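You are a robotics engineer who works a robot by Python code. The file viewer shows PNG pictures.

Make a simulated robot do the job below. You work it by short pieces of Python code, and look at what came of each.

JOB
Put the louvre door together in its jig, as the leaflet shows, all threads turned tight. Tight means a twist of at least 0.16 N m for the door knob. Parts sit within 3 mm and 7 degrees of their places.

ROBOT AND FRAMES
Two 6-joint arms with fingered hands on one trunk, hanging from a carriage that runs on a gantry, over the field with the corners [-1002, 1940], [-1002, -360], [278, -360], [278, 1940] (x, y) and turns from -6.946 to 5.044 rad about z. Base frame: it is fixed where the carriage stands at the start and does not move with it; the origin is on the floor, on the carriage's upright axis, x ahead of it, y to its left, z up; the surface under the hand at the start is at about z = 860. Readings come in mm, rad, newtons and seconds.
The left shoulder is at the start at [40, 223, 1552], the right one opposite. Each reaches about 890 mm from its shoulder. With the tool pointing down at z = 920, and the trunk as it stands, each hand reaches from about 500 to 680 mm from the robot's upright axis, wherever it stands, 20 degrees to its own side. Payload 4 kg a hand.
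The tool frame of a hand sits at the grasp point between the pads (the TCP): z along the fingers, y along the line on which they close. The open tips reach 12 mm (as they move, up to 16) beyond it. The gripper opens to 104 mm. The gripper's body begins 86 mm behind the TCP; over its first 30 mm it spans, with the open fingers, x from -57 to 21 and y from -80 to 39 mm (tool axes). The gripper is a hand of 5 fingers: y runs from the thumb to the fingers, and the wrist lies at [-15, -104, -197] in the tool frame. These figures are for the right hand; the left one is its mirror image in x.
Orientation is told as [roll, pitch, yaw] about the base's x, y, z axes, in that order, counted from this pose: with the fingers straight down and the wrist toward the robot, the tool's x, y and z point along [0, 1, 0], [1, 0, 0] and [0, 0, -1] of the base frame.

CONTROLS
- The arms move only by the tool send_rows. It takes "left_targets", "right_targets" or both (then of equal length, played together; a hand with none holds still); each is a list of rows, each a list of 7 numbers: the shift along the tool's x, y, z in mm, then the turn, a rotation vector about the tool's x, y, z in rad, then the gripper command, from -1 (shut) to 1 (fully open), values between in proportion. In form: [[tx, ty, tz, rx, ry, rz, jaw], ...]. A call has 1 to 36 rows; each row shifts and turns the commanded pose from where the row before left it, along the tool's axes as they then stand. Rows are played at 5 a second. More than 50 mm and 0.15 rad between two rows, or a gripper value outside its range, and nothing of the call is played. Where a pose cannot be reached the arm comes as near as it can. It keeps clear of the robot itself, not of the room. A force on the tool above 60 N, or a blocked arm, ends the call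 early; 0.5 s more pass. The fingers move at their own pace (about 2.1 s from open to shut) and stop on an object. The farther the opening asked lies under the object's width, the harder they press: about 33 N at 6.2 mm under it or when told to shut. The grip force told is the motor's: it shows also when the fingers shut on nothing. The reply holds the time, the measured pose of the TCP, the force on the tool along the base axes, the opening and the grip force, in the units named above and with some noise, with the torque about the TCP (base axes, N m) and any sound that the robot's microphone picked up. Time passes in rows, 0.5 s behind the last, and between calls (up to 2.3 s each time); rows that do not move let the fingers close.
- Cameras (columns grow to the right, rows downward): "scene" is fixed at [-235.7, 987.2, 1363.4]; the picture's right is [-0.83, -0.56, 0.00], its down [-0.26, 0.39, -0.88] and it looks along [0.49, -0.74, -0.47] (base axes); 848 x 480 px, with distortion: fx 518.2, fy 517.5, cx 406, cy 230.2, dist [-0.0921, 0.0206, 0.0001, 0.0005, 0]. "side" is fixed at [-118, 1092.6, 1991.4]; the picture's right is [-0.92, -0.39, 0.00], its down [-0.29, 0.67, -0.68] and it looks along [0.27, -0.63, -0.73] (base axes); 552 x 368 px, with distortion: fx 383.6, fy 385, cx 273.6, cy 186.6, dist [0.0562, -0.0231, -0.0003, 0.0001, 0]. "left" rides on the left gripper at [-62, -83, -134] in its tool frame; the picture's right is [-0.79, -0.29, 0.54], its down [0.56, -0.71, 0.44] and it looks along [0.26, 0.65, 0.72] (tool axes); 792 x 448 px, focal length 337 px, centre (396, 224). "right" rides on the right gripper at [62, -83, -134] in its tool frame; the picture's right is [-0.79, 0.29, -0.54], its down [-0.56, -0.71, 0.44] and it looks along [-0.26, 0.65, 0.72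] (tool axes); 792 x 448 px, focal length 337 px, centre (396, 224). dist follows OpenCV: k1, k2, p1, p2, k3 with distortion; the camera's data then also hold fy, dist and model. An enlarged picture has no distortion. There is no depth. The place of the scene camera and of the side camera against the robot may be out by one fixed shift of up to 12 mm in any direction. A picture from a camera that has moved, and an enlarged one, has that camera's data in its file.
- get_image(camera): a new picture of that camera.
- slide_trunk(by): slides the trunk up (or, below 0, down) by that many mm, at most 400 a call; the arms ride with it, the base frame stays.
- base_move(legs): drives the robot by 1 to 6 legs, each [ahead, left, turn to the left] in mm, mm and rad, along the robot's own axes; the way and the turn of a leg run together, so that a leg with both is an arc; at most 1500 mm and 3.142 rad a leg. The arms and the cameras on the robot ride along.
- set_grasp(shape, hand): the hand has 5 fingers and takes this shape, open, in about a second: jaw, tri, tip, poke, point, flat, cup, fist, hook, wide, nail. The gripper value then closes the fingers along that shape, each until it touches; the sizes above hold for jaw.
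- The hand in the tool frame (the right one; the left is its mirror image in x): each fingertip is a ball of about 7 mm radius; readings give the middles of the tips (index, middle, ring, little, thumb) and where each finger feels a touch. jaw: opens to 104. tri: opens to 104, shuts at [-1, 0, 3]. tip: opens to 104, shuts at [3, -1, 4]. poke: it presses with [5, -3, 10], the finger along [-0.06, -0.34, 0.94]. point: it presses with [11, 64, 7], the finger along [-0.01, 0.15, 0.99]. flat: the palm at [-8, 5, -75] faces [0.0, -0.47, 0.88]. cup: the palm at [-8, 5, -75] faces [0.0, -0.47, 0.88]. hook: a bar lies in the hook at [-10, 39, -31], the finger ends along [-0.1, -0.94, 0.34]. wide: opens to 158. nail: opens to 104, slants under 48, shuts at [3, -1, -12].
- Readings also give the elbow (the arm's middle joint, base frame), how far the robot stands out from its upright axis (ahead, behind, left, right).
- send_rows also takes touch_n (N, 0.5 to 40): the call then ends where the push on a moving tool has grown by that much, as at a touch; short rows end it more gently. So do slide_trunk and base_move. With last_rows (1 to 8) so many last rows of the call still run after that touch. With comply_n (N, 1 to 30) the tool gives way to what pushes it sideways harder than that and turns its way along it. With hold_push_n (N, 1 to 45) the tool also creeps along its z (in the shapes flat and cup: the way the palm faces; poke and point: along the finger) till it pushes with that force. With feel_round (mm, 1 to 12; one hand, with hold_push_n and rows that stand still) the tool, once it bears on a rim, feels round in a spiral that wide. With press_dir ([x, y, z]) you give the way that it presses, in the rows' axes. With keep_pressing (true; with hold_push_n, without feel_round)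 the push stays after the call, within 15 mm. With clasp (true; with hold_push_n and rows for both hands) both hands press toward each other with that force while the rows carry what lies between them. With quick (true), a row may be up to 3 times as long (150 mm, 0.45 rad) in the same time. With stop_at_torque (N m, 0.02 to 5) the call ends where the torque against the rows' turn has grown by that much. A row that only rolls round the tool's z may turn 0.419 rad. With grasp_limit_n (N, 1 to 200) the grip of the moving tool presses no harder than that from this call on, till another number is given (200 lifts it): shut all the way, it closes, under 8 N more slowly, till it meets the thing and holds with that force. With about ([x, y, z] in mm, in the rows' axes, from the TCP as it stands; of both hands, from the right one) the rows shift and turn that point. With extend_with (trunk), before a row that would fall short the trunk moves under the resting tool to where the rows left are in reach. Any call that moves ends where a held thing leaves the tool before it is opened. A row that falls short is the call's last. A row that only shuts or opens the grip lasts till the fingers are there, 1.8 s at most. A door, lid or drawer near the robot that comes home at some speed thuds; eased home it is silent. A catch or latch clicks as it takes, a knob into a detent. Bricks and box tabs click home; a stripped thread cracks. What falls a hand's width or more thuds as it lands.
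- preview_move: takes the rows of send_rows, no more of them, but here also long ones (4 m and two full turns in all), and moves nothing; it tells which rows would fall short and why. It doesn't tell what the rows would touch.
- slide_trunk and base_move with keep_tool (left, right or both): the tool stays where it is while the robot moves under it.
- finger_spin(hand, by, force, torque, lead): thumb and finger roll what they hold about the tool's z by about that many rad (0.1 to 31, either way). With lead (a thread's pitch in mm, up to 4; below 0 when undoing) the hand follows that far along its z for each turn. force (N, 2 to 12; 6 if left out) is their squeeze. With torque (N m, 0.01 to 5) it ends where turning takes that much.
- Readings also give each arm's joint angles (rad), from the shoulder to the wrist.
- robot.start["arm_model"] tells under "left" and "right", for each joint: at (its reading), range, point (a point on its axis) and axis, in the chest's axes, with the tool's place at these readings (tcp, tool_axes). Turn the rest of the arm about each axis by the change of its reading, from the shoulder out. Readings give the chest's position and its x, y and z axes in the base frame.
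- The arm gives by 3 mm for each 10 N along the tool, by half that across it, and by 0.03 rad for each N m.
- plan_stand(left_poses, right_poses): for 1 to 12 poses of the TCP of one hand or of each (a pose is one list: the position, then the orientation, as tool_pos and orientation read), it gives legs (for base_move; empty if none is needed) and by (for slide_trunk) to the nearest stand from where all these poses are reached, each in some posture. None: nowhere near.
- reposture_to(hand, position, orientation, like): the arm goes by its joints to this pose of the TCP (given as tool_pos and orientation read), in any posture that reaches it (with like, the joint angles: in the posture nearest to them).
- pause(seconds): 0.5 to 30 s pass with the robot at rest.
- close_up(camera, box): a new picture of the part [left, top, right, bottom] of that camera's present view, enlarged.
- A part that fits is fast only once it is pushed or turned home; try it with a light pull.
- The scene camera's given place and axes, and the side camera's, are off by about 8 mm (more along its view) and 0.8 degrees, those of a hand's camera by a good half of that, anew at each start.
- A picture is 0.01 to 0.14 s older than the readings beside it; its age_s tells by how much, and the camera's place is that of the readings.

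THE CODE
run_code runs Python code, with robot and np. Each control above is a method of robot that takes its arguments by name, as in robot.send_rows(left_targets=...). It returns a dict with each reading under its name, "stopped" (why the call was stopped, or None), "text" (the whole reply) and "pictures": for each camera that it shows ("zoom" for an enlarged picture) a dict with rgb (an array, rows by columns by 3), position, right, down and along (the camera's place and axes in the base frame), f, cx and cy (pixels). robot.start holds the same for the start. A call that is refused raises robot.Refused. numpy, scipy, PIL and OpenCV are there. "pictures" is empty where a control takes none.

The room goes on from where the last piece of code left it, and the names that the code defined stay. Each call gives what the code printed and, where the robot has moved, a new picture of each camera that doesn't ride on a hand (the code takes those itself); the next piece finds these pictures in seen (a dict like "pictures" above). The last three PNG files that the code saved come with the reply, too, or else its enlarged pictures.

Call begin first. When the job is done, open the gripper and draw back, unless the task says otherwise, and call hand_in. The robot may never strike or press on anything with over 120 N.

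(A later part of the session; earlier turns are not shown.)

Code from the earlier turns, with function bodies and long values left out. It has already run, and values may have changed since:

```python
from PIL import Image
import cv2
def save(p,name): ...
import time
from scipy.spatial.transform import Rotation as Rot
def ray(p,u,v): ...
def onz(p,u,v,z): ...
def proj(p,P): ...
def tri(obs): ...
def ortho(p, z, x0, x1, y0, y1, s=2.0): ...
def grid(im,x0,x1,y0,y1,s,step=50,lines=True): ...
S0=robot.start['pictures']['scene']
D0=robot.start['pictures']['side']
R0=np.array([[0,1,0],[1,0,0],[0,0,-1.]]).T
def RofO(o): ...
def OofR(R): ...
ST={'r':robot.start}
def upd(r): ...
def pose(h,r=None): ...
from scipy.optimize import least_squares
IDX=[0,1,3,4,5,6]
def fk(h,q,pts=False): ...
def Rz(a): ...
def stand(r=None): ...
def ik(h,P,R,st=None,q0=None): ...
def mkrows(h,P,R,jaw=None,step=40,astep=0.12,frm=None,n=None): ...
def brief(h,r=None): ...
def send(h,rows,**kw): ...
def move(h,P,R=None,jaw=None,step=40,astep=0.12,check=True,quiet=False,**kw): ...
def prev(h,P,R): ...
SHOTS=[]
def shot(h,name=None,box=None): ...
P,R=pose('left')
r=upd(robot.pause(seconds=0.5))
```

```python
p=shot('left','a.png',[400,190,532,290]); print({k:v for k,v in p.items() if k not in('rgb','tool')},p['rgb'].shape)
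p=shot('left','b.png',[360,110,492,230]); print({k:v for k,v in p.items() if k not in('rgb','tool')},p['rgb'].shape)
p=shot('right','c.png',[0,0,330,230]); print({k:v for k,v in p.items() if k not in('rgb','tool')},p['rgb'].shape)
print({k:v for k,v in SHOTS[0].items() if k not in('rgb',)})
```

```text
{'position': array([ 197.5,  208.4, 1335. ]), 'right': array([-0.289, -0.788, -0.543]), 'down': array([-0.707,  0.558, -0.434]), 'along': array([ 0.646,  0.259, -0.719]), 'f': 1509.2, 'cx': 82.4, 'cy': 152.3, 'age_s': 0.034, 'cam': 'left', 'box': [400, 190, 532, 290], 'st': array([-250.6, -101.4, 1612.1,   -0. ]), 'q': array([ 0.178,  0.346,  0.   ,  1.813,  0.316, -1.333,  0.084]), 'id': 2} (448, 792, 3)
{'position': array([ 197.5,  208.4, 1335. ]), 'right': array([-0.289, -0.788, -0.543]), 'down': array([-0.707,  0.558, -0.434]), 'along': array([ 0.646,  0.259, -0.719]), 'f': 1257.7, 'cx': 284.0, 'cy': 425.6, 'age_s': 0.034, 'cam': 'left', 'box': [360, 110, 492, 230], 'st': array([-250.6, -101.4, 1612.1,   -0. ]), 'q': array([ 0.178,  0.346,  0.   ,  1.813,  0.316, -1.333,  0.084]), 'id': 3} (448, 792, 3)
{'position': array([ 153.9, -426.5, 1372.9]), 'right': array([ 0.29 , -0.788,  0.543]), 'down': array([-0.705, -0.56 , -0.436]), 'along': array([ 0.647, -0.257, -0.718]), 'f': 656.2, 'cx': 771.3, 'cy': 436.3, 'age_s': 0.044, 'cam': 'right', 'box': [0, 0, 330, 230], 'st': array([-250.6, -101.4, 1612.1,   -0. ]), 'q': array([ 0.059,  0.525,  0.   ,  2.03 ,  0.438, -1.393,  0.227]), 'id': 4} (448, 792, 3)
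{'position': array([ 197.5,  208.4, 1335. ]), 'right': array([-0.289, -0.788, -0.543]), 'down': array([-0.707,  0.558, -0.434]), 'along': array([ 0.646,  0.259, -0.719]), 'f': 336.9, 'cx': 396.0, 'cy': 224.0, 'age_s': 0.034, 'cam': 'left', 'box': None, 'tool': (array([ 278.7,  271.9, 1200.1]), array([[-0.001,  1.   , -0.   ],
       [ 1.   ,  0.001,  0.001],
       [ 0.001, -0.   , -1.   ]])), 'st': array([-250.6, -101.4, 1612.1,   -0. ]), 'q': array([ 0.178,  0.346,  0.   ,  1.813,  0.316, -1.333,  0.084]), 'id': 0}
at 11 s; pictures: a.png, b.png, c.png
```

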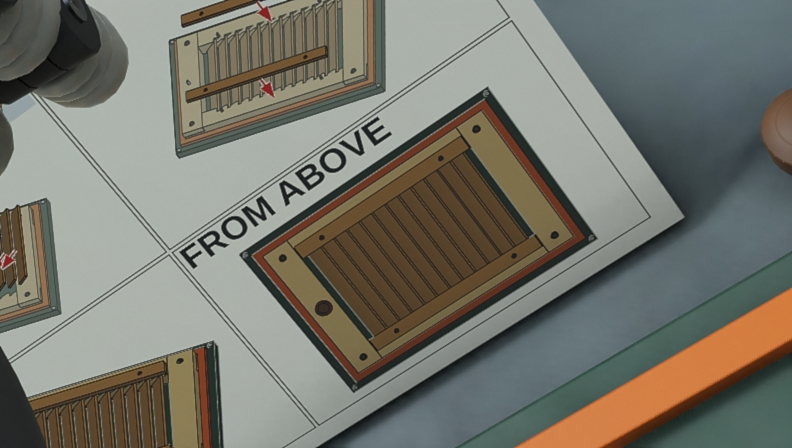

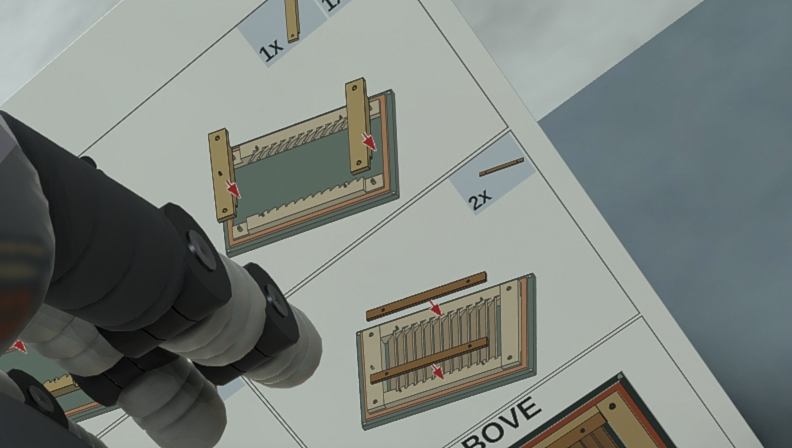

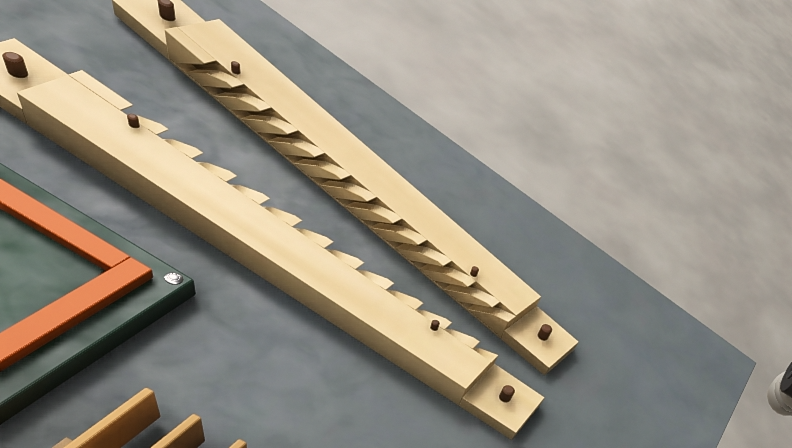

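```python
import pickle,os
def hires(h,k=2,name=None,tiles=None):
    base=robot.get_image(camera=h)['pictures'][h]
    H,W=base['rgb'].shape[:2]
    big=cv2.resize(base['rgb'],(W*k,H*k),interpolation=cv2.INTER_CUBIC)
    for j in range(k):
        for i in range(k):
            if tiles is not None and not tiles(i,j): continue
            z=robot.close_up(camera=h,box=[W*i//k,H*j//k,W*(i+1)//k,H*(j+1)//k])['pictures']['zoom']
            big[H*j:H*(j+1),W*i:W*(i+1)]=z['rgb']
    p=dict(base);p['rgb']=big;p['f']=base['f']*k;p['cx']=base['cx']*k-0.5;p['cy']=base['cy']*k-0.5;p['k']=k;p['cam']=h
    p['tool']=pose(h); p['st']=stand(); p['q']=np.array(ST['r'][h+'_joint angles']);p['w']=ST['r'][h+'_width'];p['shape']=ST['r'][h+'_shape']
    p['id']=len(SHOTS);SHOTS.append(p)
    if name: save(p,name)
    return p
t=time.time();p=hires('left',2,'a.png');print(time.time()-t)
t=time.time();p=hires('right',4);print(time.time()-t)
Image.fromarray(p['rgb'][300:1300,0:1400]).save('b.png')
for p in SHOTS[-2:]:
    P,R=p['tool'];print(R.T@(p['position']-P),R.T@np.array([p['right'],p['down'],p['along']]).T)
print(os.cpu_count())
```

```text
8.031364917755127
17.5357723236084
[ -63.284  -81.263 -134.963] [[-0.788  0.559  0.257]
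 [-0.289 -0.706  0.646]
 [ 0.543  0.435  0.719]]
[  60.033  -82.767 -132.723] [[-0.788 -0.56  -0.257]
 [ 0.291 -0.705  0.646]
 [-0.543  0.434  0.718]]
2
at 11 s; pictures: a.png, b.png
```

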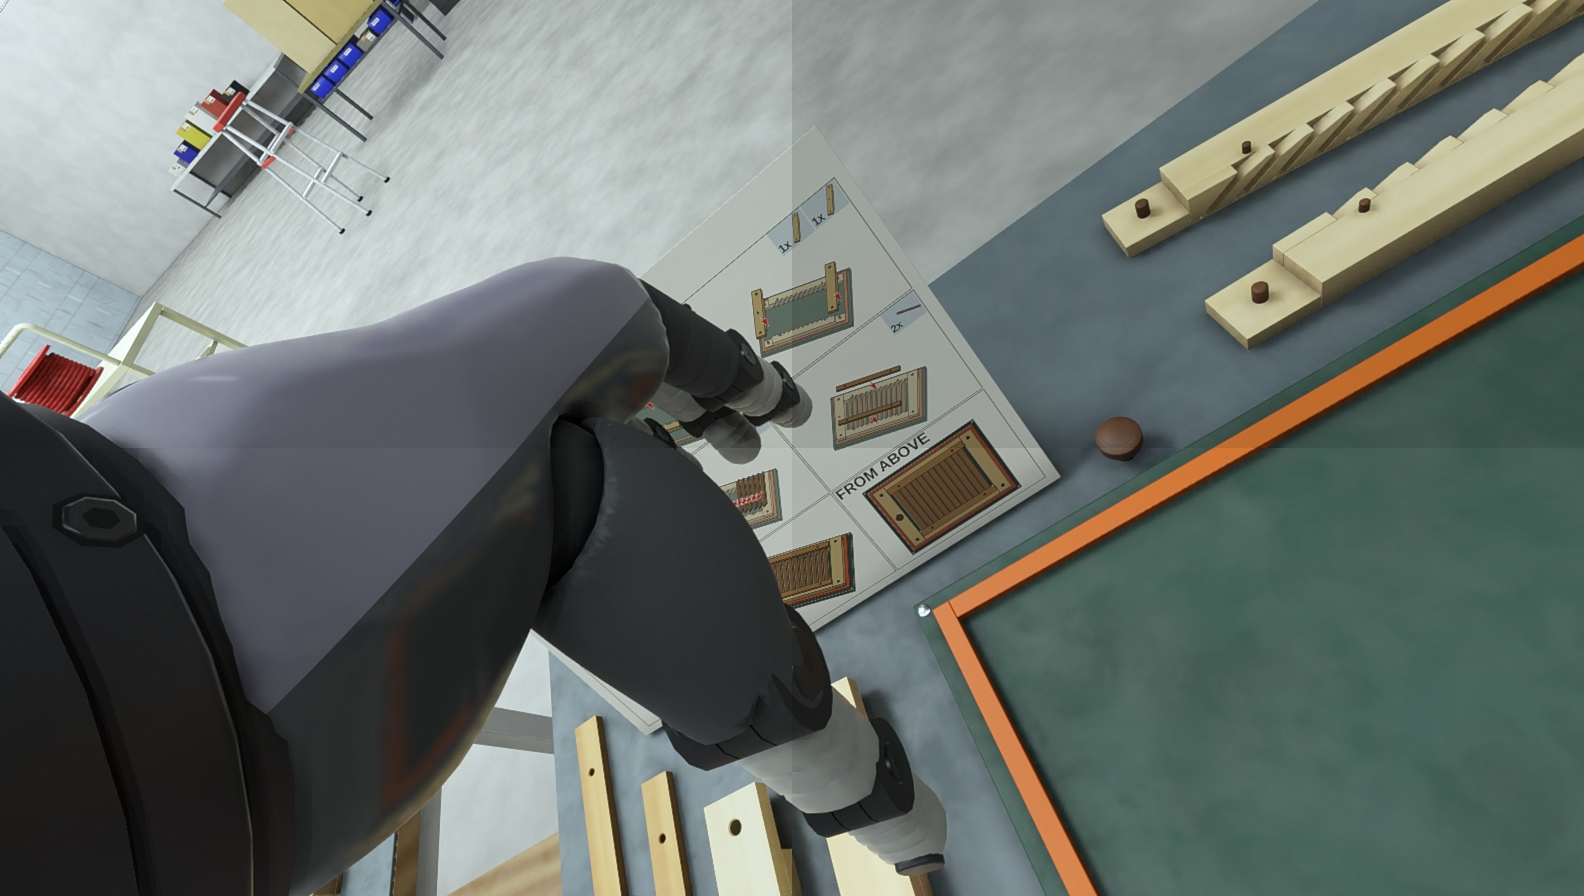

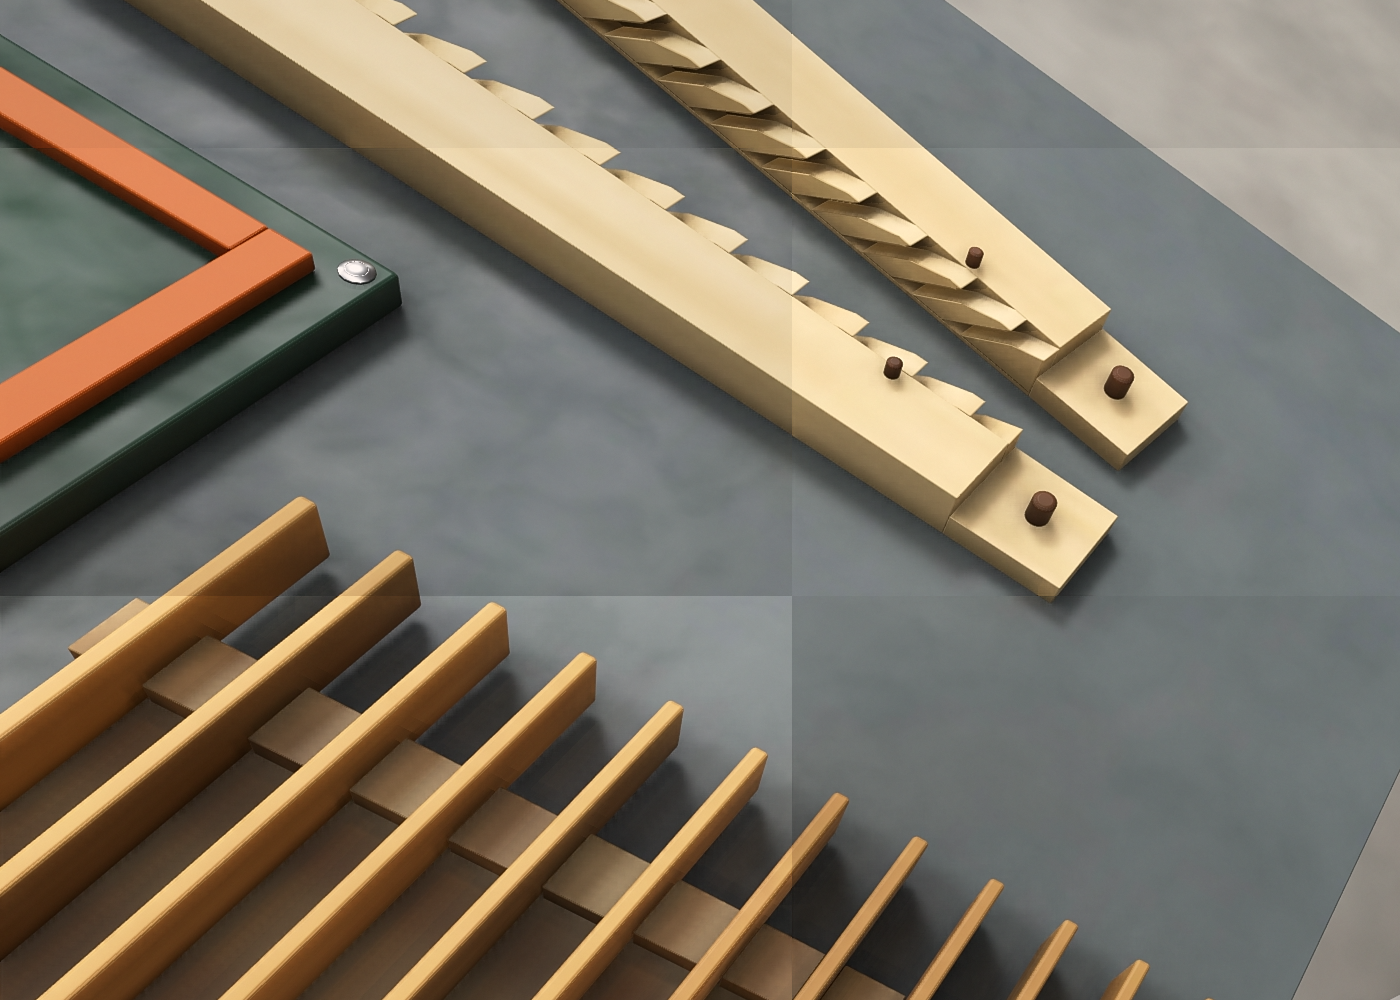

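```python
r=upd(robot.base_move(legs=[[-70,190,0]])); r=upd(robot.slide_trunk(by=-60)); print(stand())
MOUNT0={}
for p in SHOTS[-2:]:
    P,R=p['tool'];A=R.T@np.array([p['right'],p['down'],p['along']]).T
    MOUNT0[p['cam']]=(R.T@(p['position']-P),Rot.from_matrix(A).as_matrix())
def virt(h,P,R,k=1):
    t,A=MOUNT0[h];C=R@A
    return dict(position=P+R@t,right=C[:,0],down=C[:,1],along=C[:,2],f=336.9*k,cx=396*k,cy=224*k)
handpoly=np.array([[0,190],[40,195],[180,150],[290,120],[330,135],[410,190],[410,225],[385,235],[420,320],[480,400],[480,448],[0,448]],np.float32)
def free(h,uv):
    out=[]
    for u,v in uv:
        if h=='right': u=792-u
        out.append(5<u<787 and 5<v<443 and cv2.pointPolygonTest(handpoly,(float(u),float(v)),False)<0)
    return np.array(out)
per=np.array([[x,y,890] for x in(95,400) for y in np.linspace(-130,315,10)]+[[x,y,890] for y in(-130,315) for x in np.linspace(95,400,8)])
rng=np.random.default_rng(1)
CAND={}
for h,s in(('left',1),('right',-1)):
    c=[]
    for i in range(1500):
        P=np.array([rng.uniform(100,330),90+s*rng.uniform(130,380),rng.uniform(1000,1200)]);o=np.array([rng.uniform(-.5,.5),rng.uniform(-.2,.7),rng.uniform(-.9,.9)])
        v=virt(h,P,RofO(o));ok=free(h,proj(v,per))&((per-v['position'])@v['along']>20)
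        if ok.mean()<0.6: continue
        q,e,m=ik(h,P,RofO(o))
        if e<0.1 and m>0.15 and q[1]>0.0: c.append((P,o,ok.mean(),q))
    CAND[h]=c;print(h,len(c))
def diverse(c,n):
    X=np.array([np.r_[a[0]/200,a[1]] for a in c]);sel=[int(np.argmax([a[2] for a in c]))]
    while len(sel)<n:
        d=np.min(np.linalg.norm(X[:,None]-X[sel][None],axis=2),1);sel.append(int(np.argmax(d)))
    return [c[i] for i in sel]
SEL={h:diverse(CAND[h],7) for h in CAND}
for h in SEL:
    for a in SEL[h]: print(h,a[0].round(),a[1].round(2),round(a[2],2),a[3].round(2))
```

```text
[-320.2     91.4   1553.3     -0.005]
left 120
right 111
left [ 265.  453. 1142.] [-0.49 -0.09 -0.58] 1.0 [ 0.65  0.49  0.    1.    1.23 -1.49 -0.66]
left [ 101.  456. 1141.] [-0.36  0.67  0.65] 0.61 [ 0.02  0.7   0.    1.93  0.91 -1.63  1.15]
left [ 105.  335. 1137.] [ 0.25 -0.06 -0.89] 0.83 [-0.13  0.18  0.    2.23  0.51 -1.41 -0.78]
left [ 249.  270. 1149.] [-0.48  0.57  0.31] 0.64 [ 0.51  0.    0.    1.47  0.32 -1.73  0.69]
left [ 134.  336. 1003.] [-0.45  0.28 -0.35] 0.64 [ 0.17  0.2   0.    1.5   0.68 -1.42 -0.17]
left [ 118.  343. 1188.] [-0.35 -0.02  0.02] 0.86 [-0.09  0.3   0.    2.28  0.47 -1.43  0.4 ]
left [ 271.  279. 1163.] [-0.32  0.08 -0.79] 0.67 [ 0.65  0.07  0.    1.31  0.66 -1.7  -0.53]
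right [ 106. -268. 1186.] [0.38 0.32 0.15] 1.0 [ 0.07  0.77  0.    2.    1.08 -1.55  0.38]
right [ 301. -102. 1089.] [ 0.4  -0.02  0.84] 0.64 [ 0.86  0.1   0.    0.65  0.82 -1.41 -0.88]
right [ 314. -161. 1154.] [ 0.1   0.68 -0.29] 0.64 [ 1.09  0.01  0.    0.43  0.1  -1.53  0.33]
right [ 104.  -91. 1041.] [0.48 0.19 0.23] 0.67 [-0.01  0.07  0.    1.83  0.56 -1.4   0.01]
right [ 144. -174. 1103.] [-0.27 -0.02  0.76] 0.64 [-0.04  0.11  0.    2.03  0.38 -1.32 -0.78]
right [ 300. -283. 1157.] [ 0.16 -0.08  0.82] 0.94 [ 0.77  0.41  0.    0.96  0.99 -1.51 -0.96]
right [ 231. -237. 1045.] [0.5  0.69 0.  ] 0.61 [ 0.82  0.25  0.    0.55  0.56 -1.47  0.03]
at 15 s; pictures: scene, side
```

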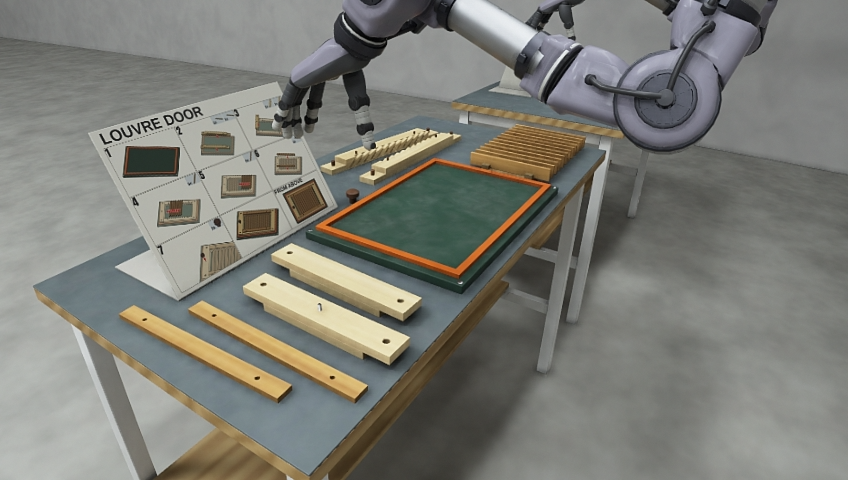

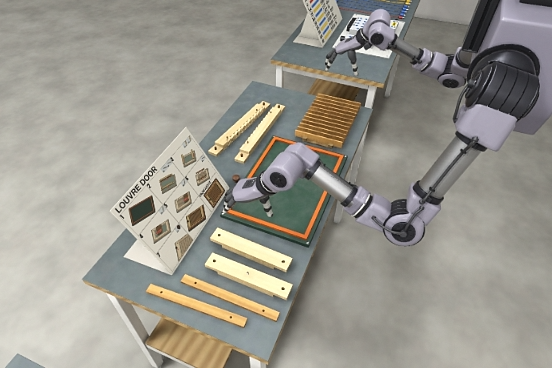

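```python
def goto(h,P,R,quiet=False,**kw):
    R=np.array(R,float)
    if R.shape==(3,): R=RofO(R)
    t=prev(h,P,R).split('\n')[0]
    if 'every row is in reach' not in t:
        print('NOT MOVED',np.round(P),t); return None
    return move(h,P,R,quiet=quiet,**kw)
def settle(s=0.5): return upd(robot.pause(seconds=s))
CAL=[]
for h,order in(('left',[0,6,2,4,5,1,3]),('right',[0,4,3,1,5,6,2])):
    for i in order:
        P,o,_,_=SEL[h][i]
        if goto(h,P,o) is None: continue
        settle(); CAL.append(hires(h,2))
    goto(h,[200,90+(370 if h=='left' else -370),1160],[0,0,0])
def sheet(ps,name,w=640,cols=3):
    ims=[cv2.resize(p['rgb'] if isinstance(p,dict) else p,(w,int(w*448/792)),interpolation=cv2.INTER_AREA) for p in ps]
    while len(ims)%cols: ims.append(ims[0]*0)
    Image.fromarray(np.vstack([np.hstack(ims[i:i+cols]) for i in range(0,len(ims),cols)])).save(name)
sheet(CAL,'a.png',480,4)
```

```text
L t=17 pos [ 264.1  451.1 1141.2] ori [-0.493 -0.093 -0.578] F [ 0.3  0.1 -0.2] T [ 0.03 -0.03  0.01] w 103.6 g 0.0 stop: None []
L t=19 pos [ 269.8  281.4 1162.4] ori [-0.316  0.08  -0.782] F [-0.4  0.6 -0.6] T [ 0.    0.   -0.02] w 103.6 g 0.1 stop: None []
L t=21 pos [ 106.9  334.5 1137.5] ori [ 0.261 -0.056 -0.892] F [ 0.1  0.3 -0.6] T [ 0.02  0.04 -0.02] w 103.6 g 0.0 stop: None []
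L t=24 pos [ 135.6  336.3 1003.1] ori [-0.448  0.284 -0.351] F [0.6 0.5 0.1] T [-0.03 -0.03  0.02] w 103.6 g 0.1 stop: None []
L t=26 pos [ 117.1  342.8 1187.3] ori [-0.348 -0.029  0.023] F [ 0.8  0.2 -0.1] T [-0.01  0.    0.02] w 103.6 g 0.1 stop: None []
L t=28 pos [  99.8  455.3 1141.9] ori [-0.366  0.675  0.651] F [ 0.8 -0.3 -0.3] T [-0.05 -0.01 -0.03] w 103.6 g 0.0 stop: None []
L t=30 pos [ 250.1  274.1 1148. ] ori [-0.48   0.571  0.317] F [-1.3  0.1  0.5] T [0. 0. 0.] w 103.6 g 0.0 stop: None []
L t=33 pos [ 200.5  457.8 1160.7] ori [-0.002  0.006  0.003] F [ 0.1  0.2 -0.6] T [ 0.01 -0.03  0.02] w 103.6 g 0.1 stop: None []
R t=35 pos [ 106.8 -266.5 1185.1] ori [0.374 0.328 0.149] F [ 0.1 -1.2 -0.2] T [ 0.02 -0.01 -0.01] w 103.7 g 0.1 stop: None []
R t=38 pos [ 146.  -175.1 1102.8] ori [-0.274 -0.017  0.767] F [ 0.6 -0.1 -0.9] T [-0.01 -0.03  0.01] w 103.7 g 0.0 stop: None []
R t=40 pos [ 102.6  -89.9 1040.6] ori [0.484 0.185 0.226] F [-0.9 -0.9 -0.5] T [-0.01 -0.04 -0.04] w 103.7 g 0.0 stop: None []
R t=43 pos [ 302.9 -103.3 1090. ] ori [ 0.402 -0.017  0.842] F [-0.3 -0.5  0.4] T [ 0.01 -0.03 -0.04] w 103.7 g 0.1 stop: None []
R t=45 pos [ 299.7 -279.5 1157.6] ori [ 0.162 -0.078  0.821] F [ 0.  -0.6  0.2] T [-0.02 -0.01  0.02] w 103.7 g 0.1 stop: None []
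R t=48 pos [ 228.1 -238.  1044.6] ori [ 0.497  0.694 -0.006] F [ 0.8  0.6 -1.4] T [ 0.03 -0.01  0.01] w 103.7 g 0.0 stop: None []
R t=50 pos [ 314.8 -160.9 1154. ] ori [ 0.103  0.684 -0.287] F [ 0.7 -0.1 -0.5] T [-0.01  0.03 -0.02] w 103.7 g 0.0 stop: None []
R t=52 pos [ 200.7 -281.  1158.2] ori [ 0.001 -0.003 -0.005] F [-0.6  0.5  0.2] T [-0.02 -0.02 -0.02] w 103.7 g 0.1 stop: None []
at 52 s; pictures: scene, side, a.png
```

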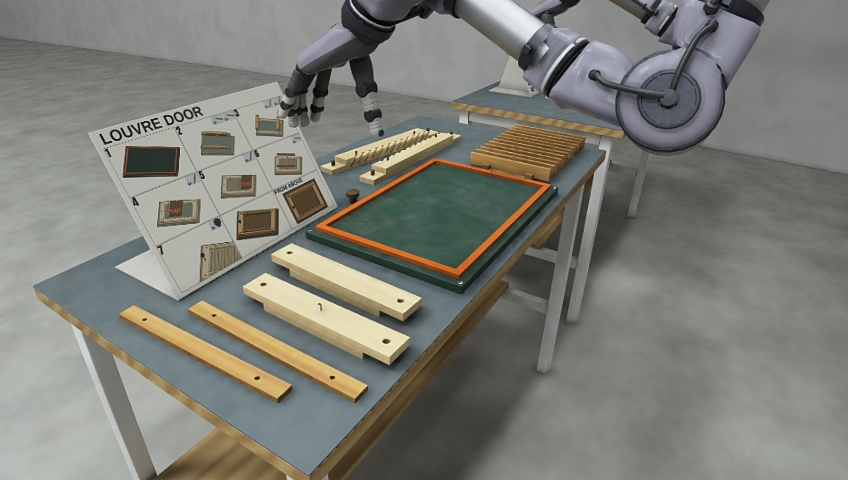

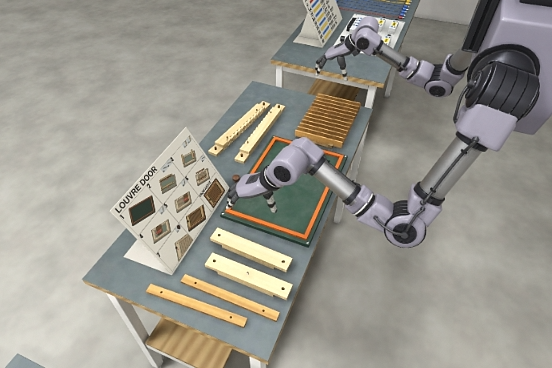

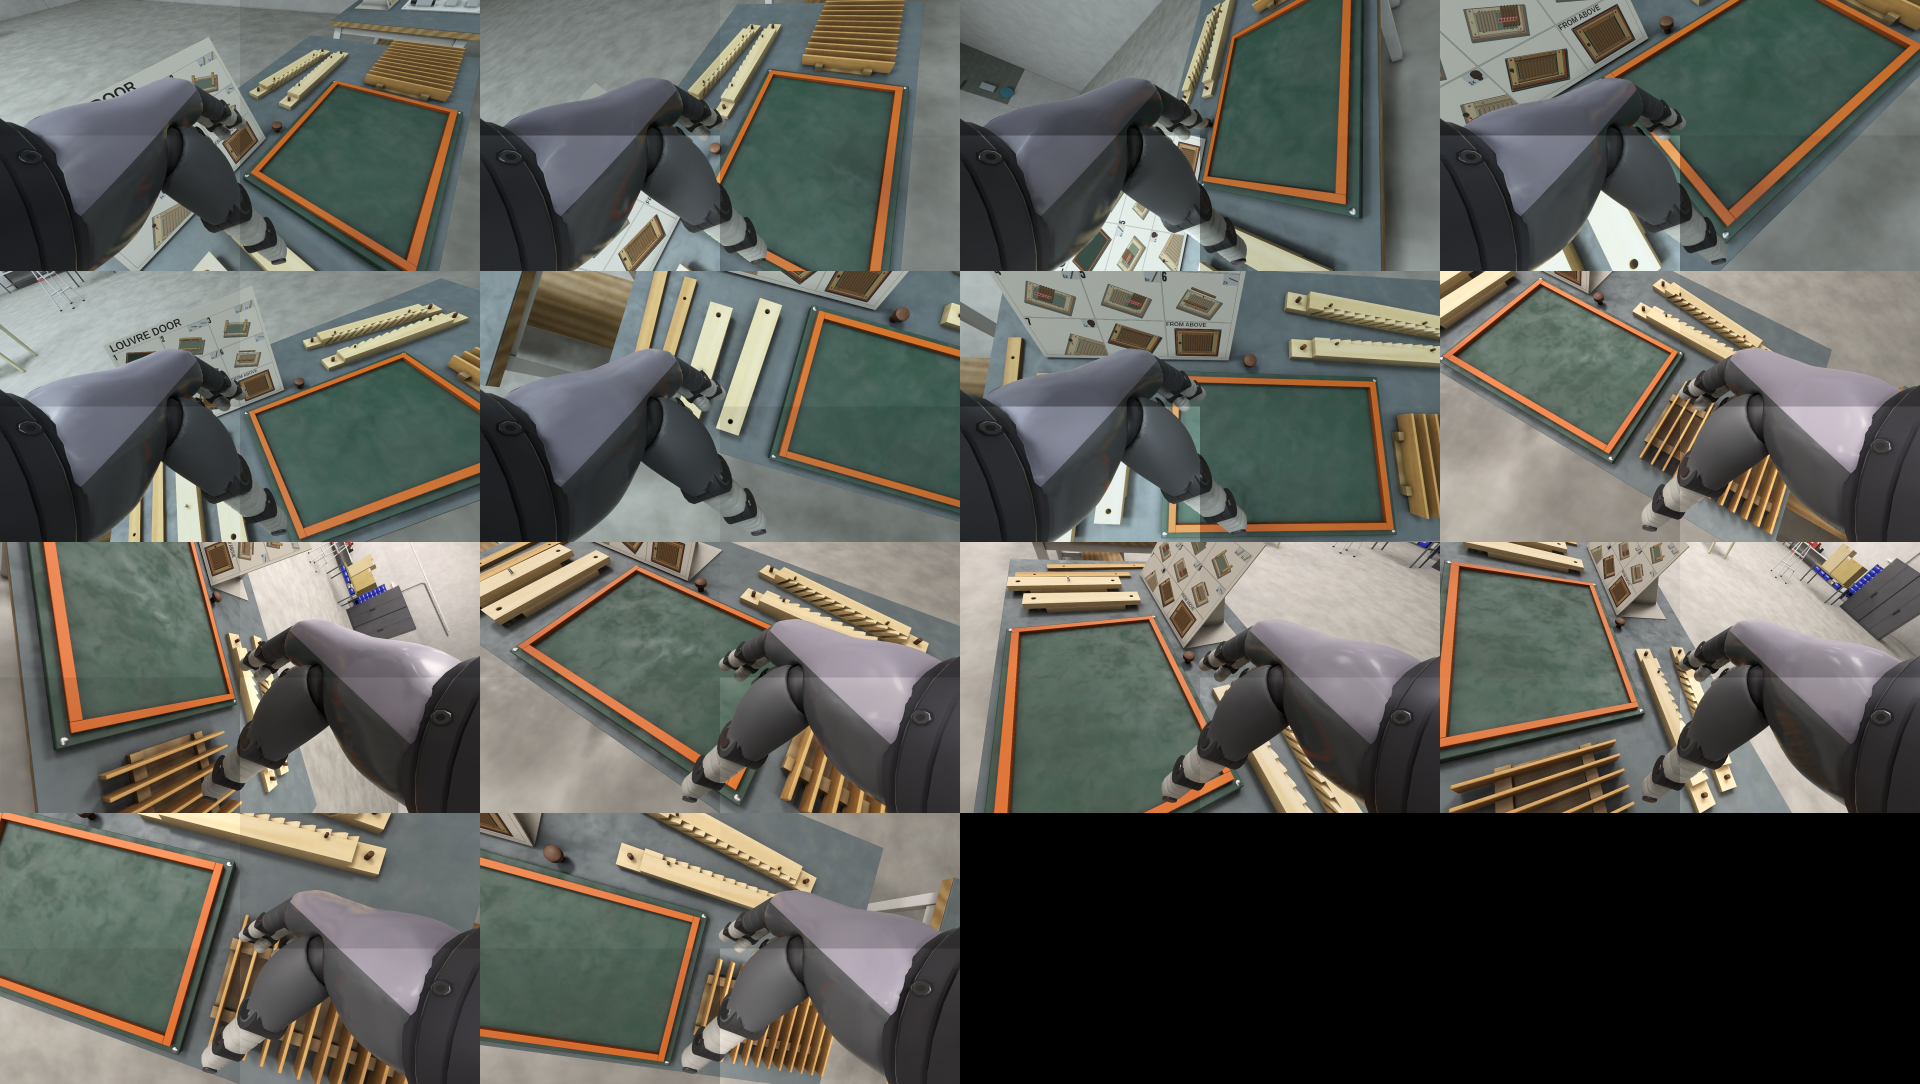

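```python
from scipy.ndimage import map_coordinates, gaussian_filter1d
CORR={'left':np.zeros(6),'right':np.zeros(6)}
def cal(p,c=None,extra=None):
    # corrected camera; correction is in the camera's own axes
    if p['cam'] not in CORR: return p
    c=CORR[p['cam']] if c is None else c
    if extra is not None: c=c+extra
    C=np.array([p['right'],p['down'],p['along']]).T
    C2=C@Rot.from_rotvec(c[3:]).as_matrix()
    q=dict(p);q['position']=p['position']+C@c[:3];q['right'],q['down'],q['along']=C2.T;q['cam']='done'
    if 'k' not in p: q['cx']=p['cx']-0.5;q['cy']=p['cy']-0.5
    return q
def jig_edges(g,campos):
    cx,cy,th,a,b,w,zt,zb=g;R=Rz(th);c=np.array([cx,cy,0]);E=[]
    cl=R.T@(campos-c)
    for ax in(0,1):
        for s in(1,-1):
            for outer in(0,1):
                half=(a,b)[ax]+outer*w;other=(b,a)[ax]-12
                nrm=s*(1 if outer else -1)
                z=zb if (cl[ax]-s*half)*nrm>0 else zt
                A=np.zeros(3);B=np.zeros(3);A[ax]=B[ax]=s*half;A[1-ax]=-other;B[1-ax]=other;A[2]=B[2]=z
                N=np.zeros(3);N[ax]=nrm
                E.append((R@A+c,R@B+c,R@N))
    return E
def search(p,F,A,B,N,rg,n=30,thr=0.02,mask=True):
    t=(np.arange(n)+.5)/n;X=A+np.outer(t,B-A)
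    ok=(X-p['position'])@p['along']>30
    if not ok.any(): return np.zeros((0,2))
    X=X[ok]
    uv=proj(p,X);d=proj(p,X+(B-A)*1e-3)-uv;d/=np.linalg.norm(d,axis=1)[:,None]
    nr=np.stack([-d[:,1],d[:,0]],1)
    if N is not None:
        sg=np.sign(np.sum((proj(p,X+N)-uv)*nr,1));nr*=sg[:,None]
    s=np.arange(-rg-3,rg+3.01,0.5);out=[]
    H,W=F.shape[:2]
    for k in range(len(X)):
        if not(8<uv[k,0]<W-8 and 8<uv[k,1]<H-8): continue
        pts=uv[k]+s[None,:,None]*nr[k]+np.arange(-3,4)[:,None,None]*d[k]
        if F.ndim==2:
            pr=map_coordinates(F,[pts[...,1],pts[...,0]],order=1,mode='nearest').mean(0)
            g=-gaussian_filter1d(pr,1.6,order=1)*2
            if N is None: g=np.abs(g)
        else:
            g=np.sqrt(sum((gaussian_filter1d(map_coordinates(F[...,c],[pts[...,1],pts[...,0]],order=1,mode='nearest').mean(0),1.6,order=1)*2)**2 for c in range(3)))
        gw=g*(1-0.3*(s/(rg+3))**2)
        i=6+int(np.argmax(gw[6:-6]))
        if g[i]<thr or g[i]<g[i-1] or g[i]<g[i+1]: continue
        o=0.5*(g[i-1]-g[i+1])/(g[i-1]-2*g[i]+g[i+1]-1e-12)
        out.append(uv[k]+nr[k]*(s[i]+0.5*o))
    return np.array(out).reshape(-1,2)
def lineres(p,A,B,uv):
    C=np.array([p['right'],p['down'],p['along']])
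    n=np.cross(C@(A-p['position']),C@(B-p['position']));n/=np.hypot(n[0],n[1])
    return n[0]*(uv[:,0]-p['cx'])+n[1]*(uv[:,1]-p['cy'])+n[2]*p['f']
def orange(p):
    I=p['rgb'].astype(np.float32);return np.clip((I[...,0]-I[...,1])/255,-0.05,0.3)
FO=[orange(p) for p in CAL]
# start values
p=CAL[7];print([onz(p,*uv,890).round() for uv in [(1442*0+ (1540-1440)*3.3,(279-271)*3.3),((1679-1440)*3.3,(353-271)*3.3),((1609-1440)*3.3,(457-271)*3.3),((1445-1440)*3.3,(356-271)*3.3)]])
p=CAL[6];print([onz(p,*uv,890).round() for uv in [((1374-960)*3.3,(382-271)*3.3),((1393-960)*3.3,(529-271)*3.3),((1168-960)*3.3,(531-271)*3.3)]])
print(tri([(CAL[6],(1374-960)*3.3,(382-271)*3.3),(CAL[7],(1679-1440)*3.3,(353-271)*3.3),(CAL[0],335*3.3,82*3.3)]))
```

```text
[array([382., 303., 890.]), array([ 385., -151.,  890.]), array([  72., -153.,  890.]), array([ 76., 300., 890.])]
[array([ 393., -140.,  890.]), array([  84., -137.,  890.]), array([ 88., 317., 890.])]
(array([ 392.635, -148.712,  881.431]), array([3.306, 1.861, 2.026]))
at 52 s; pictures: none, as the robot has not moved
```

```python
g=np.array([238,84,0,143,216,14,883,873.]);x=np.r_[g,np.zeros(12)]
def cc(x,p): return x[8:14] if p['cam']=='left' else x[14:20]
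for rg in(35,20,8,4,3):
    OBS=[]
    for i,p in enumerate(CAL):
        q=cal(p,cc(x,p))
        for j,(A,B,N) in enumerate(jig_edges(x[:8],q['position'])):
            uv=search(q,FO[i],A,B,N,rg,thr=0.025)
            if len(uv)>3: OBS.append((i,j,uv))
    def res(x):
        Q=[cal(p,cc(x,p)) for p in CAL];E=[jig_edges(x[:8],q['position']) for q in Q]
        return np.concatenate([lineres(Q[i],E[i][j][0],E[i][j][1],uv) for i,j,uv in OBS])
    s=least_squares(res,x,loss='soft_l1' if rg>8 else 'cauchy',f_scale=1.0,x_scale=np.r_[1,1,.003,np.ones(5),1,1,1,.003,.003,.003,1,1,1,.003,.003,.003]);x=s.x
    print(rg,len(s.fun),np.median(np.abs(s.fun)),x[:8],x[8:11],x[11:14]*1000,x[14:17],x[17:20]*1000)
k=0;st={}
for i,j,uv in OBS:
    st.setdefault(i,[]).append(round(float(np.median(s.fun[k:k+len(uv)])),1));k+=len(uv)
for i in st: print(i,st[i])
```

```text
35 2617 0.6288652085900708 [233.425  89.27    0.002 146.743 220.74   13.887 886.791 878.781] [-5.746 -0.592 -8.488] [-9.174 -1.773 -7.603] [  1.914   2.776 -11.851] [ 2.789 -2.228  7.047]
20 2635 0.626027077077012 [233.416  89.287   0.002 146.736 220.738  13.886 886.807 878.798] [-5.81  -0.606 -8.48 ] [-9.176 -1.703 -7.552] [  1.843   2.851 -11.859] [ 2.946 -2.129  7.001]
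8 2590 0.48067283080488465 [233.284  89.173   0.001 146.626 220.587  13.957 886.637 878.509] [-5.743 -0.492 -7.828] [-8.843 -1.285 -7.171] [  1.848   3.065 -11.5  ] [ 2.911 -2.578  6.975]
4 2520 0.4464494015761744 [233.296  89.152   0.001 146.616 220.572  13.962 886.613 878.489] [-5.7   -0.533 -7.802] [-8.89  -1.335 -7.164] [  1.884   2.956 -11.442] [ 2.727 -2.674  6.897]
3 2477 0.431100979397975 [233.269  89.116   0.001 146.587 220.554  13.971 886.602 878.47 ] [-5.694 -0.529 -7.739] [-8.768 -1.226 -6.99 ] [  1.911   3.035 -11.349] [ 2.711 -2.806  7.011]
0 [0.2, 0.2, -0.1, 0.1, 0.0, -0.0, -0.0, 0.3]
1 [1.0, 0.6, 2.5, 3.0, 0.1, -0.7, -1.4, -1.2]
2 [-0.3, -0.2, 0.1, 0.5, 0.4, 0.1, -0.3, 0.0]
3 [0.5, 0.3, -0.2, -0.4, -0.1, -0.6, 0.9, 1.1]
4 [-0.9, -0.7, -0.7, -0.0, 0.8, 0.0, 0.0, 0.2]
5 [-0.7, -0.8, -0.0, 0.0, -0.1, -0.2]
6 [1.8, 1.2, 2.6, 3.0, 1.8, 1.1, 0.2, 0.0]
7 [-2.1, -2.1, -1.8, -2.9, 0.5, 0.3, 0.6, 0.2]
8 [0.2, 0.1, -1.1, 0.8, -1.4, -1.1]
9 [0.0, -0.3, 0.8, 0.9, -0.7, -0.7]
10 [-0.2, -0.4, 0.6, 0.8, 0.2, 0.1, -0.3, -0.6]
11 [0.5, 0.3, -0.1, -0.1, -0.5, -0.6, 0.9, 1.0]
12 [-0.9, -1.0, -2.0, -2.0, -0.3, -0.5]
13 [0.3, 0.8, -0.0, -0.0, -0.3, 0.6]
at 52 s; pictures: none, as the robot has not moved
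```

```python
X0=x.copy()
def jointcorr(p,dq,h=None):
    # world-frame rigid motion due to small joint offsets
    h=p['cam'];q=p['q'];st=p['st'];d=np.zeros(7);d[IDX]=dq
    T0,Ra=fk(h,q);T1,Rb=fk(h,q+d);Rc=Rz(st[3])
    dR=Rc@Rb@Ra.T@Rc.T;P0=Rc@T0+st[:3];P1=Rc@T1+st[:3]
    o=dict(p);o['position']=dR@(p['position']-P0)+P1
    for k in('right','down','along'): o[k]=dR@p[k]
    return o
def run(usef,usej,usev):
    n=len(CAL);y0=np.r_[X0,np.zeros(2+12+6*n)]
    act=np.r_[np.ones(20),np.full(2,usef),np.full(12,usej),np.full(6*n,usev)].astype(bool)
    def res(z):
        y=y0.copy();y[act]=z;Q=[]
        for i,p in enumerate(CAL):
            li=0 if p['cam']=='left' else 1
            pp=jointcorr(p,y[22+6*li:28+6*li]*1e-3) if usej else p
            q=cal(pp,cc(y,p),y[34+6*i:40+6*i]*np.r_[1,1,1,1e-3,1e-3,1e-3]);q['f']=q['f']*(1+y[20+li]*1e-3);Q.append(q)
        E=[jig_edges(y[:8],q['position']) for q in Q]
        return np.concatenate([lineres(Q[i],E[i][j][0],E[i][j][1],uv[::3]) for i,j,uv in OBS]+[y[22:34]/10,y[34:]/np.tile([1,1,1,2,2,2],n)/2])
    s=least_squares(res,y0[act],loss='soft_l1',f_scale=0.5,x_scale='jac',max_nfev=15);y=y0.copy();y[act]=s.x
    r=s.fun[:-12-6*n]
    print('f,j,v',usef,usej,usev,'med',np.median(np.abs(r)),'p90',np.percentile(np.abs(r),90));print(y[:8],y[8:11],y[11:14]*1e3,y[14:17],y[17:20]*1e3,'f',y[20:22],'dq',y[22:34])
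    if usev: print(y[34:].reshape(-1,6).round(1))
    return y
ya=run(1,0,0);yb=run(0,1,0);yc=run(1,1,0);yd=run(1,0,1)
```

```text
f,j,v 1 0 0 med 0.4420303784627748 p90 1.7896211133735136
[233.309  89.111   0.001 146.547 220.551  13.937 886.744 878.601] [-5.099 -0.713 -5.644] [-9.302 -2.582 -7.085] [  1.756   2.78  -11.067] [ 2.512 -2.317  6.887] f [-6.097 -1.179] dq [0. 0. 0. 0. 0. 0. 0. 0. 0. 0. 0. 0.]
f,j,v 0 1 0 med 0.3759265658530069 p90 1.243947919670461
[235.639  88.597   0.    146.832 220.855  13.966 886.419 878.263] [-5.73   1.224 -7.692] [-0.646 -2.585 26.104] [  1.684   3.154 -10.623] [ 4.864 -4.149 -0.908] f [0. 0.] dq [ 1.999 -1.364 -2.793 -1.185  2.741 31.745  3.61   1.88  -2.78  -0.708  1.941  7.426]
f,j,v 1 1 0 med 0.3857582983928296 p90 1.1512903334675784
[235.078  88.561   0.    146.833 220.974  13.942 885.624 877.44 ] [-5.492 -0.785 -4.025] [-6.755 -2.572  7.742] [  1.545   3.433 -10.617] [ 5.356 -4.126  0.372] f [-10.213   0.585] dq [ 0.693 -0.836 -3.339 -0.855  3.599 11.939  2.551  2.246 -2.668 -0.639  2.059  6.163]
f,j,v 1 0 1 med 0.08117407855263536 p90 0.35408768370633936
[233.059  89.419  -0.001 146.568 220.428  13.968 886.12  878.001] [-6.121 -0.064 -8.38 ] [-7.801 -0.41  -5.052] [  0.348   2.055 -11.964] [ 0.883 -0.079  6.626] f [1.828 1.238] dq [0. 0. 0. 0. 0. 0. 0. 0. 0. 0. 0. 0.]
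[[-0.2  0.   0.9 -0.3  1.2 -0.1]
 [ 0.2  0.1 -0.5  0.6  1.7 -0.3]
 [-0.1  0.1 -0.3  0.2  0.1  0.4]
 [ 0.2  0.   1.2  0.1 -0.5  0.6]
 [ 0.6  0.1 -0.3  0.3 -2.  -1. ]
 [-0.2 -0.5  0.1  0.3 -0.  -0.3]
 [-0.5  0.2 -0.5 -1.4 -0.6  0.7]
 [-0.  -0.2 -0.5  1.7  0.5  1.4]
 [ 0.2  0.4  0.5 -0.9 -1.   0. ]
 [-0.   0.4 -0.8 -0.1  0.6 -1.3]
 [ 0.2 -0.2 -0.3 -0.6 -0.2  0.9]
 [-0.2 -0.3  0.6  0.1 -1.5 -0.2]
 [ 0.2 -0.3 -0.1  0.6  1.6 -0.9]
 [-0.4  0.2  0.6 -0.5 -0.1  0.1]]
at 52 s; pictures: none, as the robot has not moved
```

```python
yd=run(0,0,1)
CORR['left']=yd[8:14].copy();CORR['right']=yd[14:20].copy();JIG=yd[:8].copy()
for h in CORR:
    t,A=MOUNT0[h];print(h,t+A@CORR[h][:3])
MOUNT={h:(MOUNT0[h][0]+MOUNT0[h][1]@CORR[h][:3],MOUNT0[h][1]@Rot.from_rotvec(CORR[h][3:]).as_matrix()) for h in CORR}
def rel2w(P,o):
    st=stand();return Rz(st[3])@np.array([P[0],P[1],0])+np.array([st[0],st[1],st[2]+P[2]]),Rz(st[3])@RofO(o)
def park(h):
    s=1 if h=='left' else -1
    P,R=rel2w([520,s*330,-230],[0,-0.3,0]);return goto(h,P,R)
P,R=rel2w([520,330,-230],[0,-0.3,0]);print(P,ik('left',P,R))
park('left')
```

```text
f,j,v 0 0 1 med 0.08175606842473826 p90 0.3646957346017956
[233.14   89.426  -0.001 146.564 220.445  13.965 886.171 878.051] [-6.093 -0.276 -7.722] [-8.12  -0.61  -4.959] [  0.37    1.891 -11.554] [0.602 0.028 6.685] f [0. 0.] dq [0. 0. 0. 0. 0. 0. 0. 0. 0. 0. 0. 0.]
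[[-0.1 -0.   0.8 -0.2  0.9 -0. ]
 [ 0.2  0.1 -0.5  0.5  1.7 -0.4]
 [-0.1  0.1 -0.3  0.2  0.   0.5]
 [ 0.1  0.   1.1 -0.1 -0.3  0.5]
 [ 0.6 -0.  -0.4  0.4 -2.1 -0.8]
 [-0.1 -0.5  0.1  0.4  0.1 -0.3]
 [-0.5  0.2 -0.4 -1.3 -0.5  0.6]
 [ 0.  -0.3 -0.4  1.6  0.4  1.5]
 [ 0.2  0.5  0.5 -0.7 -1.   0. ]
 [-0.   0.4 -0.8 -0.1  0.6 -1.3]
 [ 0.2 -0.2 -0.4 -0.7 -0.   1. ]
 [-0.2 -0.3  0.5  0.  -1.3 -0.2]
 [ 0.2 -0.3 -0.1  0.7  1.6 -0.9]
 [-0.3  0.3  0.7 -0.4 -0.2  0. ]]
left [ -60.622  -84.292 -143.939]
right [  61.654  -91.464 -140.401]
[ 201.343  418.796 1323.3  ] (array([ 0.235,  0.376,  0.   ,  2.277,  0.282, -1.532,  0.241]), np.float64(2.1631912975186278e-13), np.float64(0.2366959967385185))
L t=54 pos [ 200.8  418.1 1324.1] ori [ 0.002 -0.303 -0.008] F [0.3 0.6 0.3] T [-0.01 -0.01 -0.01] w 103.6 g 0.1 stop: None []
at 54 s; pictures: scene, side
```

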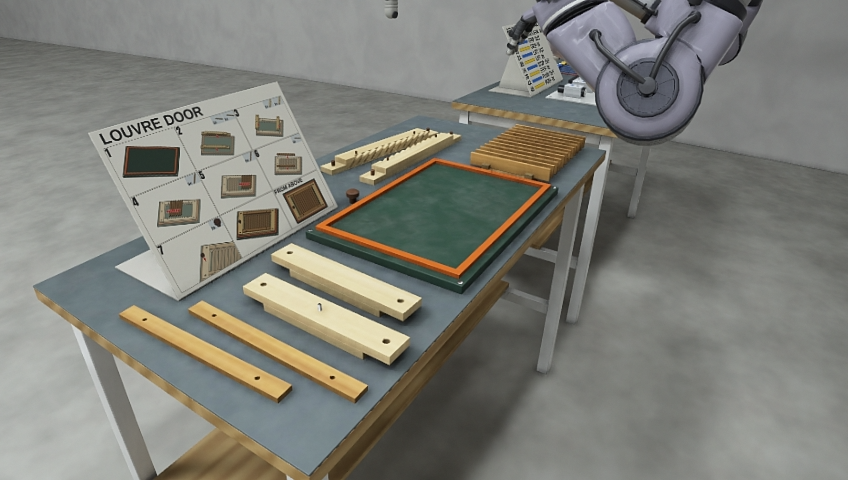

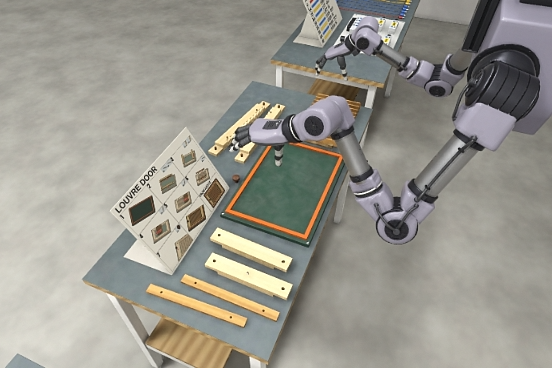

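```python
def base_to(x,y,th=None,**kw):
    r=ST['r'];st=stand();th=st[3] if th is None else th
    d=Rz(st[3]).T@np.array([x-st[0],y-st[1],0]);dth=th-st[3]
    if abs(dth)<0.02: legs=[[float(d[0]),float(d[1]),float(dth)]]
    else: legs=[[float(d[0]),float(d[1]),0.0],[0.0,0.0,float(dth)]]
    r=upd(robot.base_move(legs=legs,**kw));print('stand',stand(),r['stopped']);return r
base_to(-60,60,0)
V=[]
for P,o in (([470,-260,1050],[0.3,0.4,0]),([500,-330,1010],[0.3,0.4,0]),([440,-220,960],[0,0,0]),([520,-150,1000],[0.2,0.5,-0.1])):
    print(ik('right',P,RofO(o)))
    if goto('right',P,o) is None: continue
    settle();V.append(hires('right',2))
sheet(V,'a.png',900,2)
```

```text
stand [ -65.6     60.7   1551.6      0.006] None
(array([ 0.414,  0.25 ,  0.   ,  1.3  ,  0.486, -1.472,  0.098]), np.float64(4.996726917481871e-13), np.float64(0.5352153043879557))
R t=58 pos [ 468.3 -260.3 1051.3] ori [0.303 0.396 0.005] F [-0.9 -0.1  0.6] T [-0.01  0.04  0.03] w 103.7 g 0.0 stop: None []
(array([ 0.653,  0.321,  0.   ,  0.75 ,  0.565, -1.241, -0.15 ]), np.float64(3.5692362477585393e-13), np.float64(0.7153793713715474))
R t=59 pos [ 501.2 -329.5 1008.6] ori [ 0.303  0.408 -0.001] F [ 0.1 -0.2  1. ] T [-0.05  0.01 -0.03] w 103.7 g 0.0 stop: None []
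(array([ 0.068,  0.03 ,  0.   ,  1.428,  0.029, -0.85 ,  0.002]), np.float64(3.0077568968353047e-13), np.float64(0.43139594439556966))
R t=61 pos [ 441.7 -222.   961. ] ori [-0.002 -0.002  0.   ] F [ 1.1 -0.2  0.5] T [0.   0.01 0.01] w 103.7 g 0.1 stop: None []
(array([ 0.676, -0.036,  0.   ,  0.743,  0.118, -1.249,  0.2  ]), np.float64(4.240615315587284e-13), np.float64(0.36526249751497175))
R t=63 pos [ 519.4 -151.2 1002.1] ori [ 0.196  0.506 -0.1  ] F [-0.3  0.5  0.4] T [-0.04  0.01 -0.02] w 103.7 g 0.0 stop: None []
at 64 s; pictures: scene, side, a.png
```

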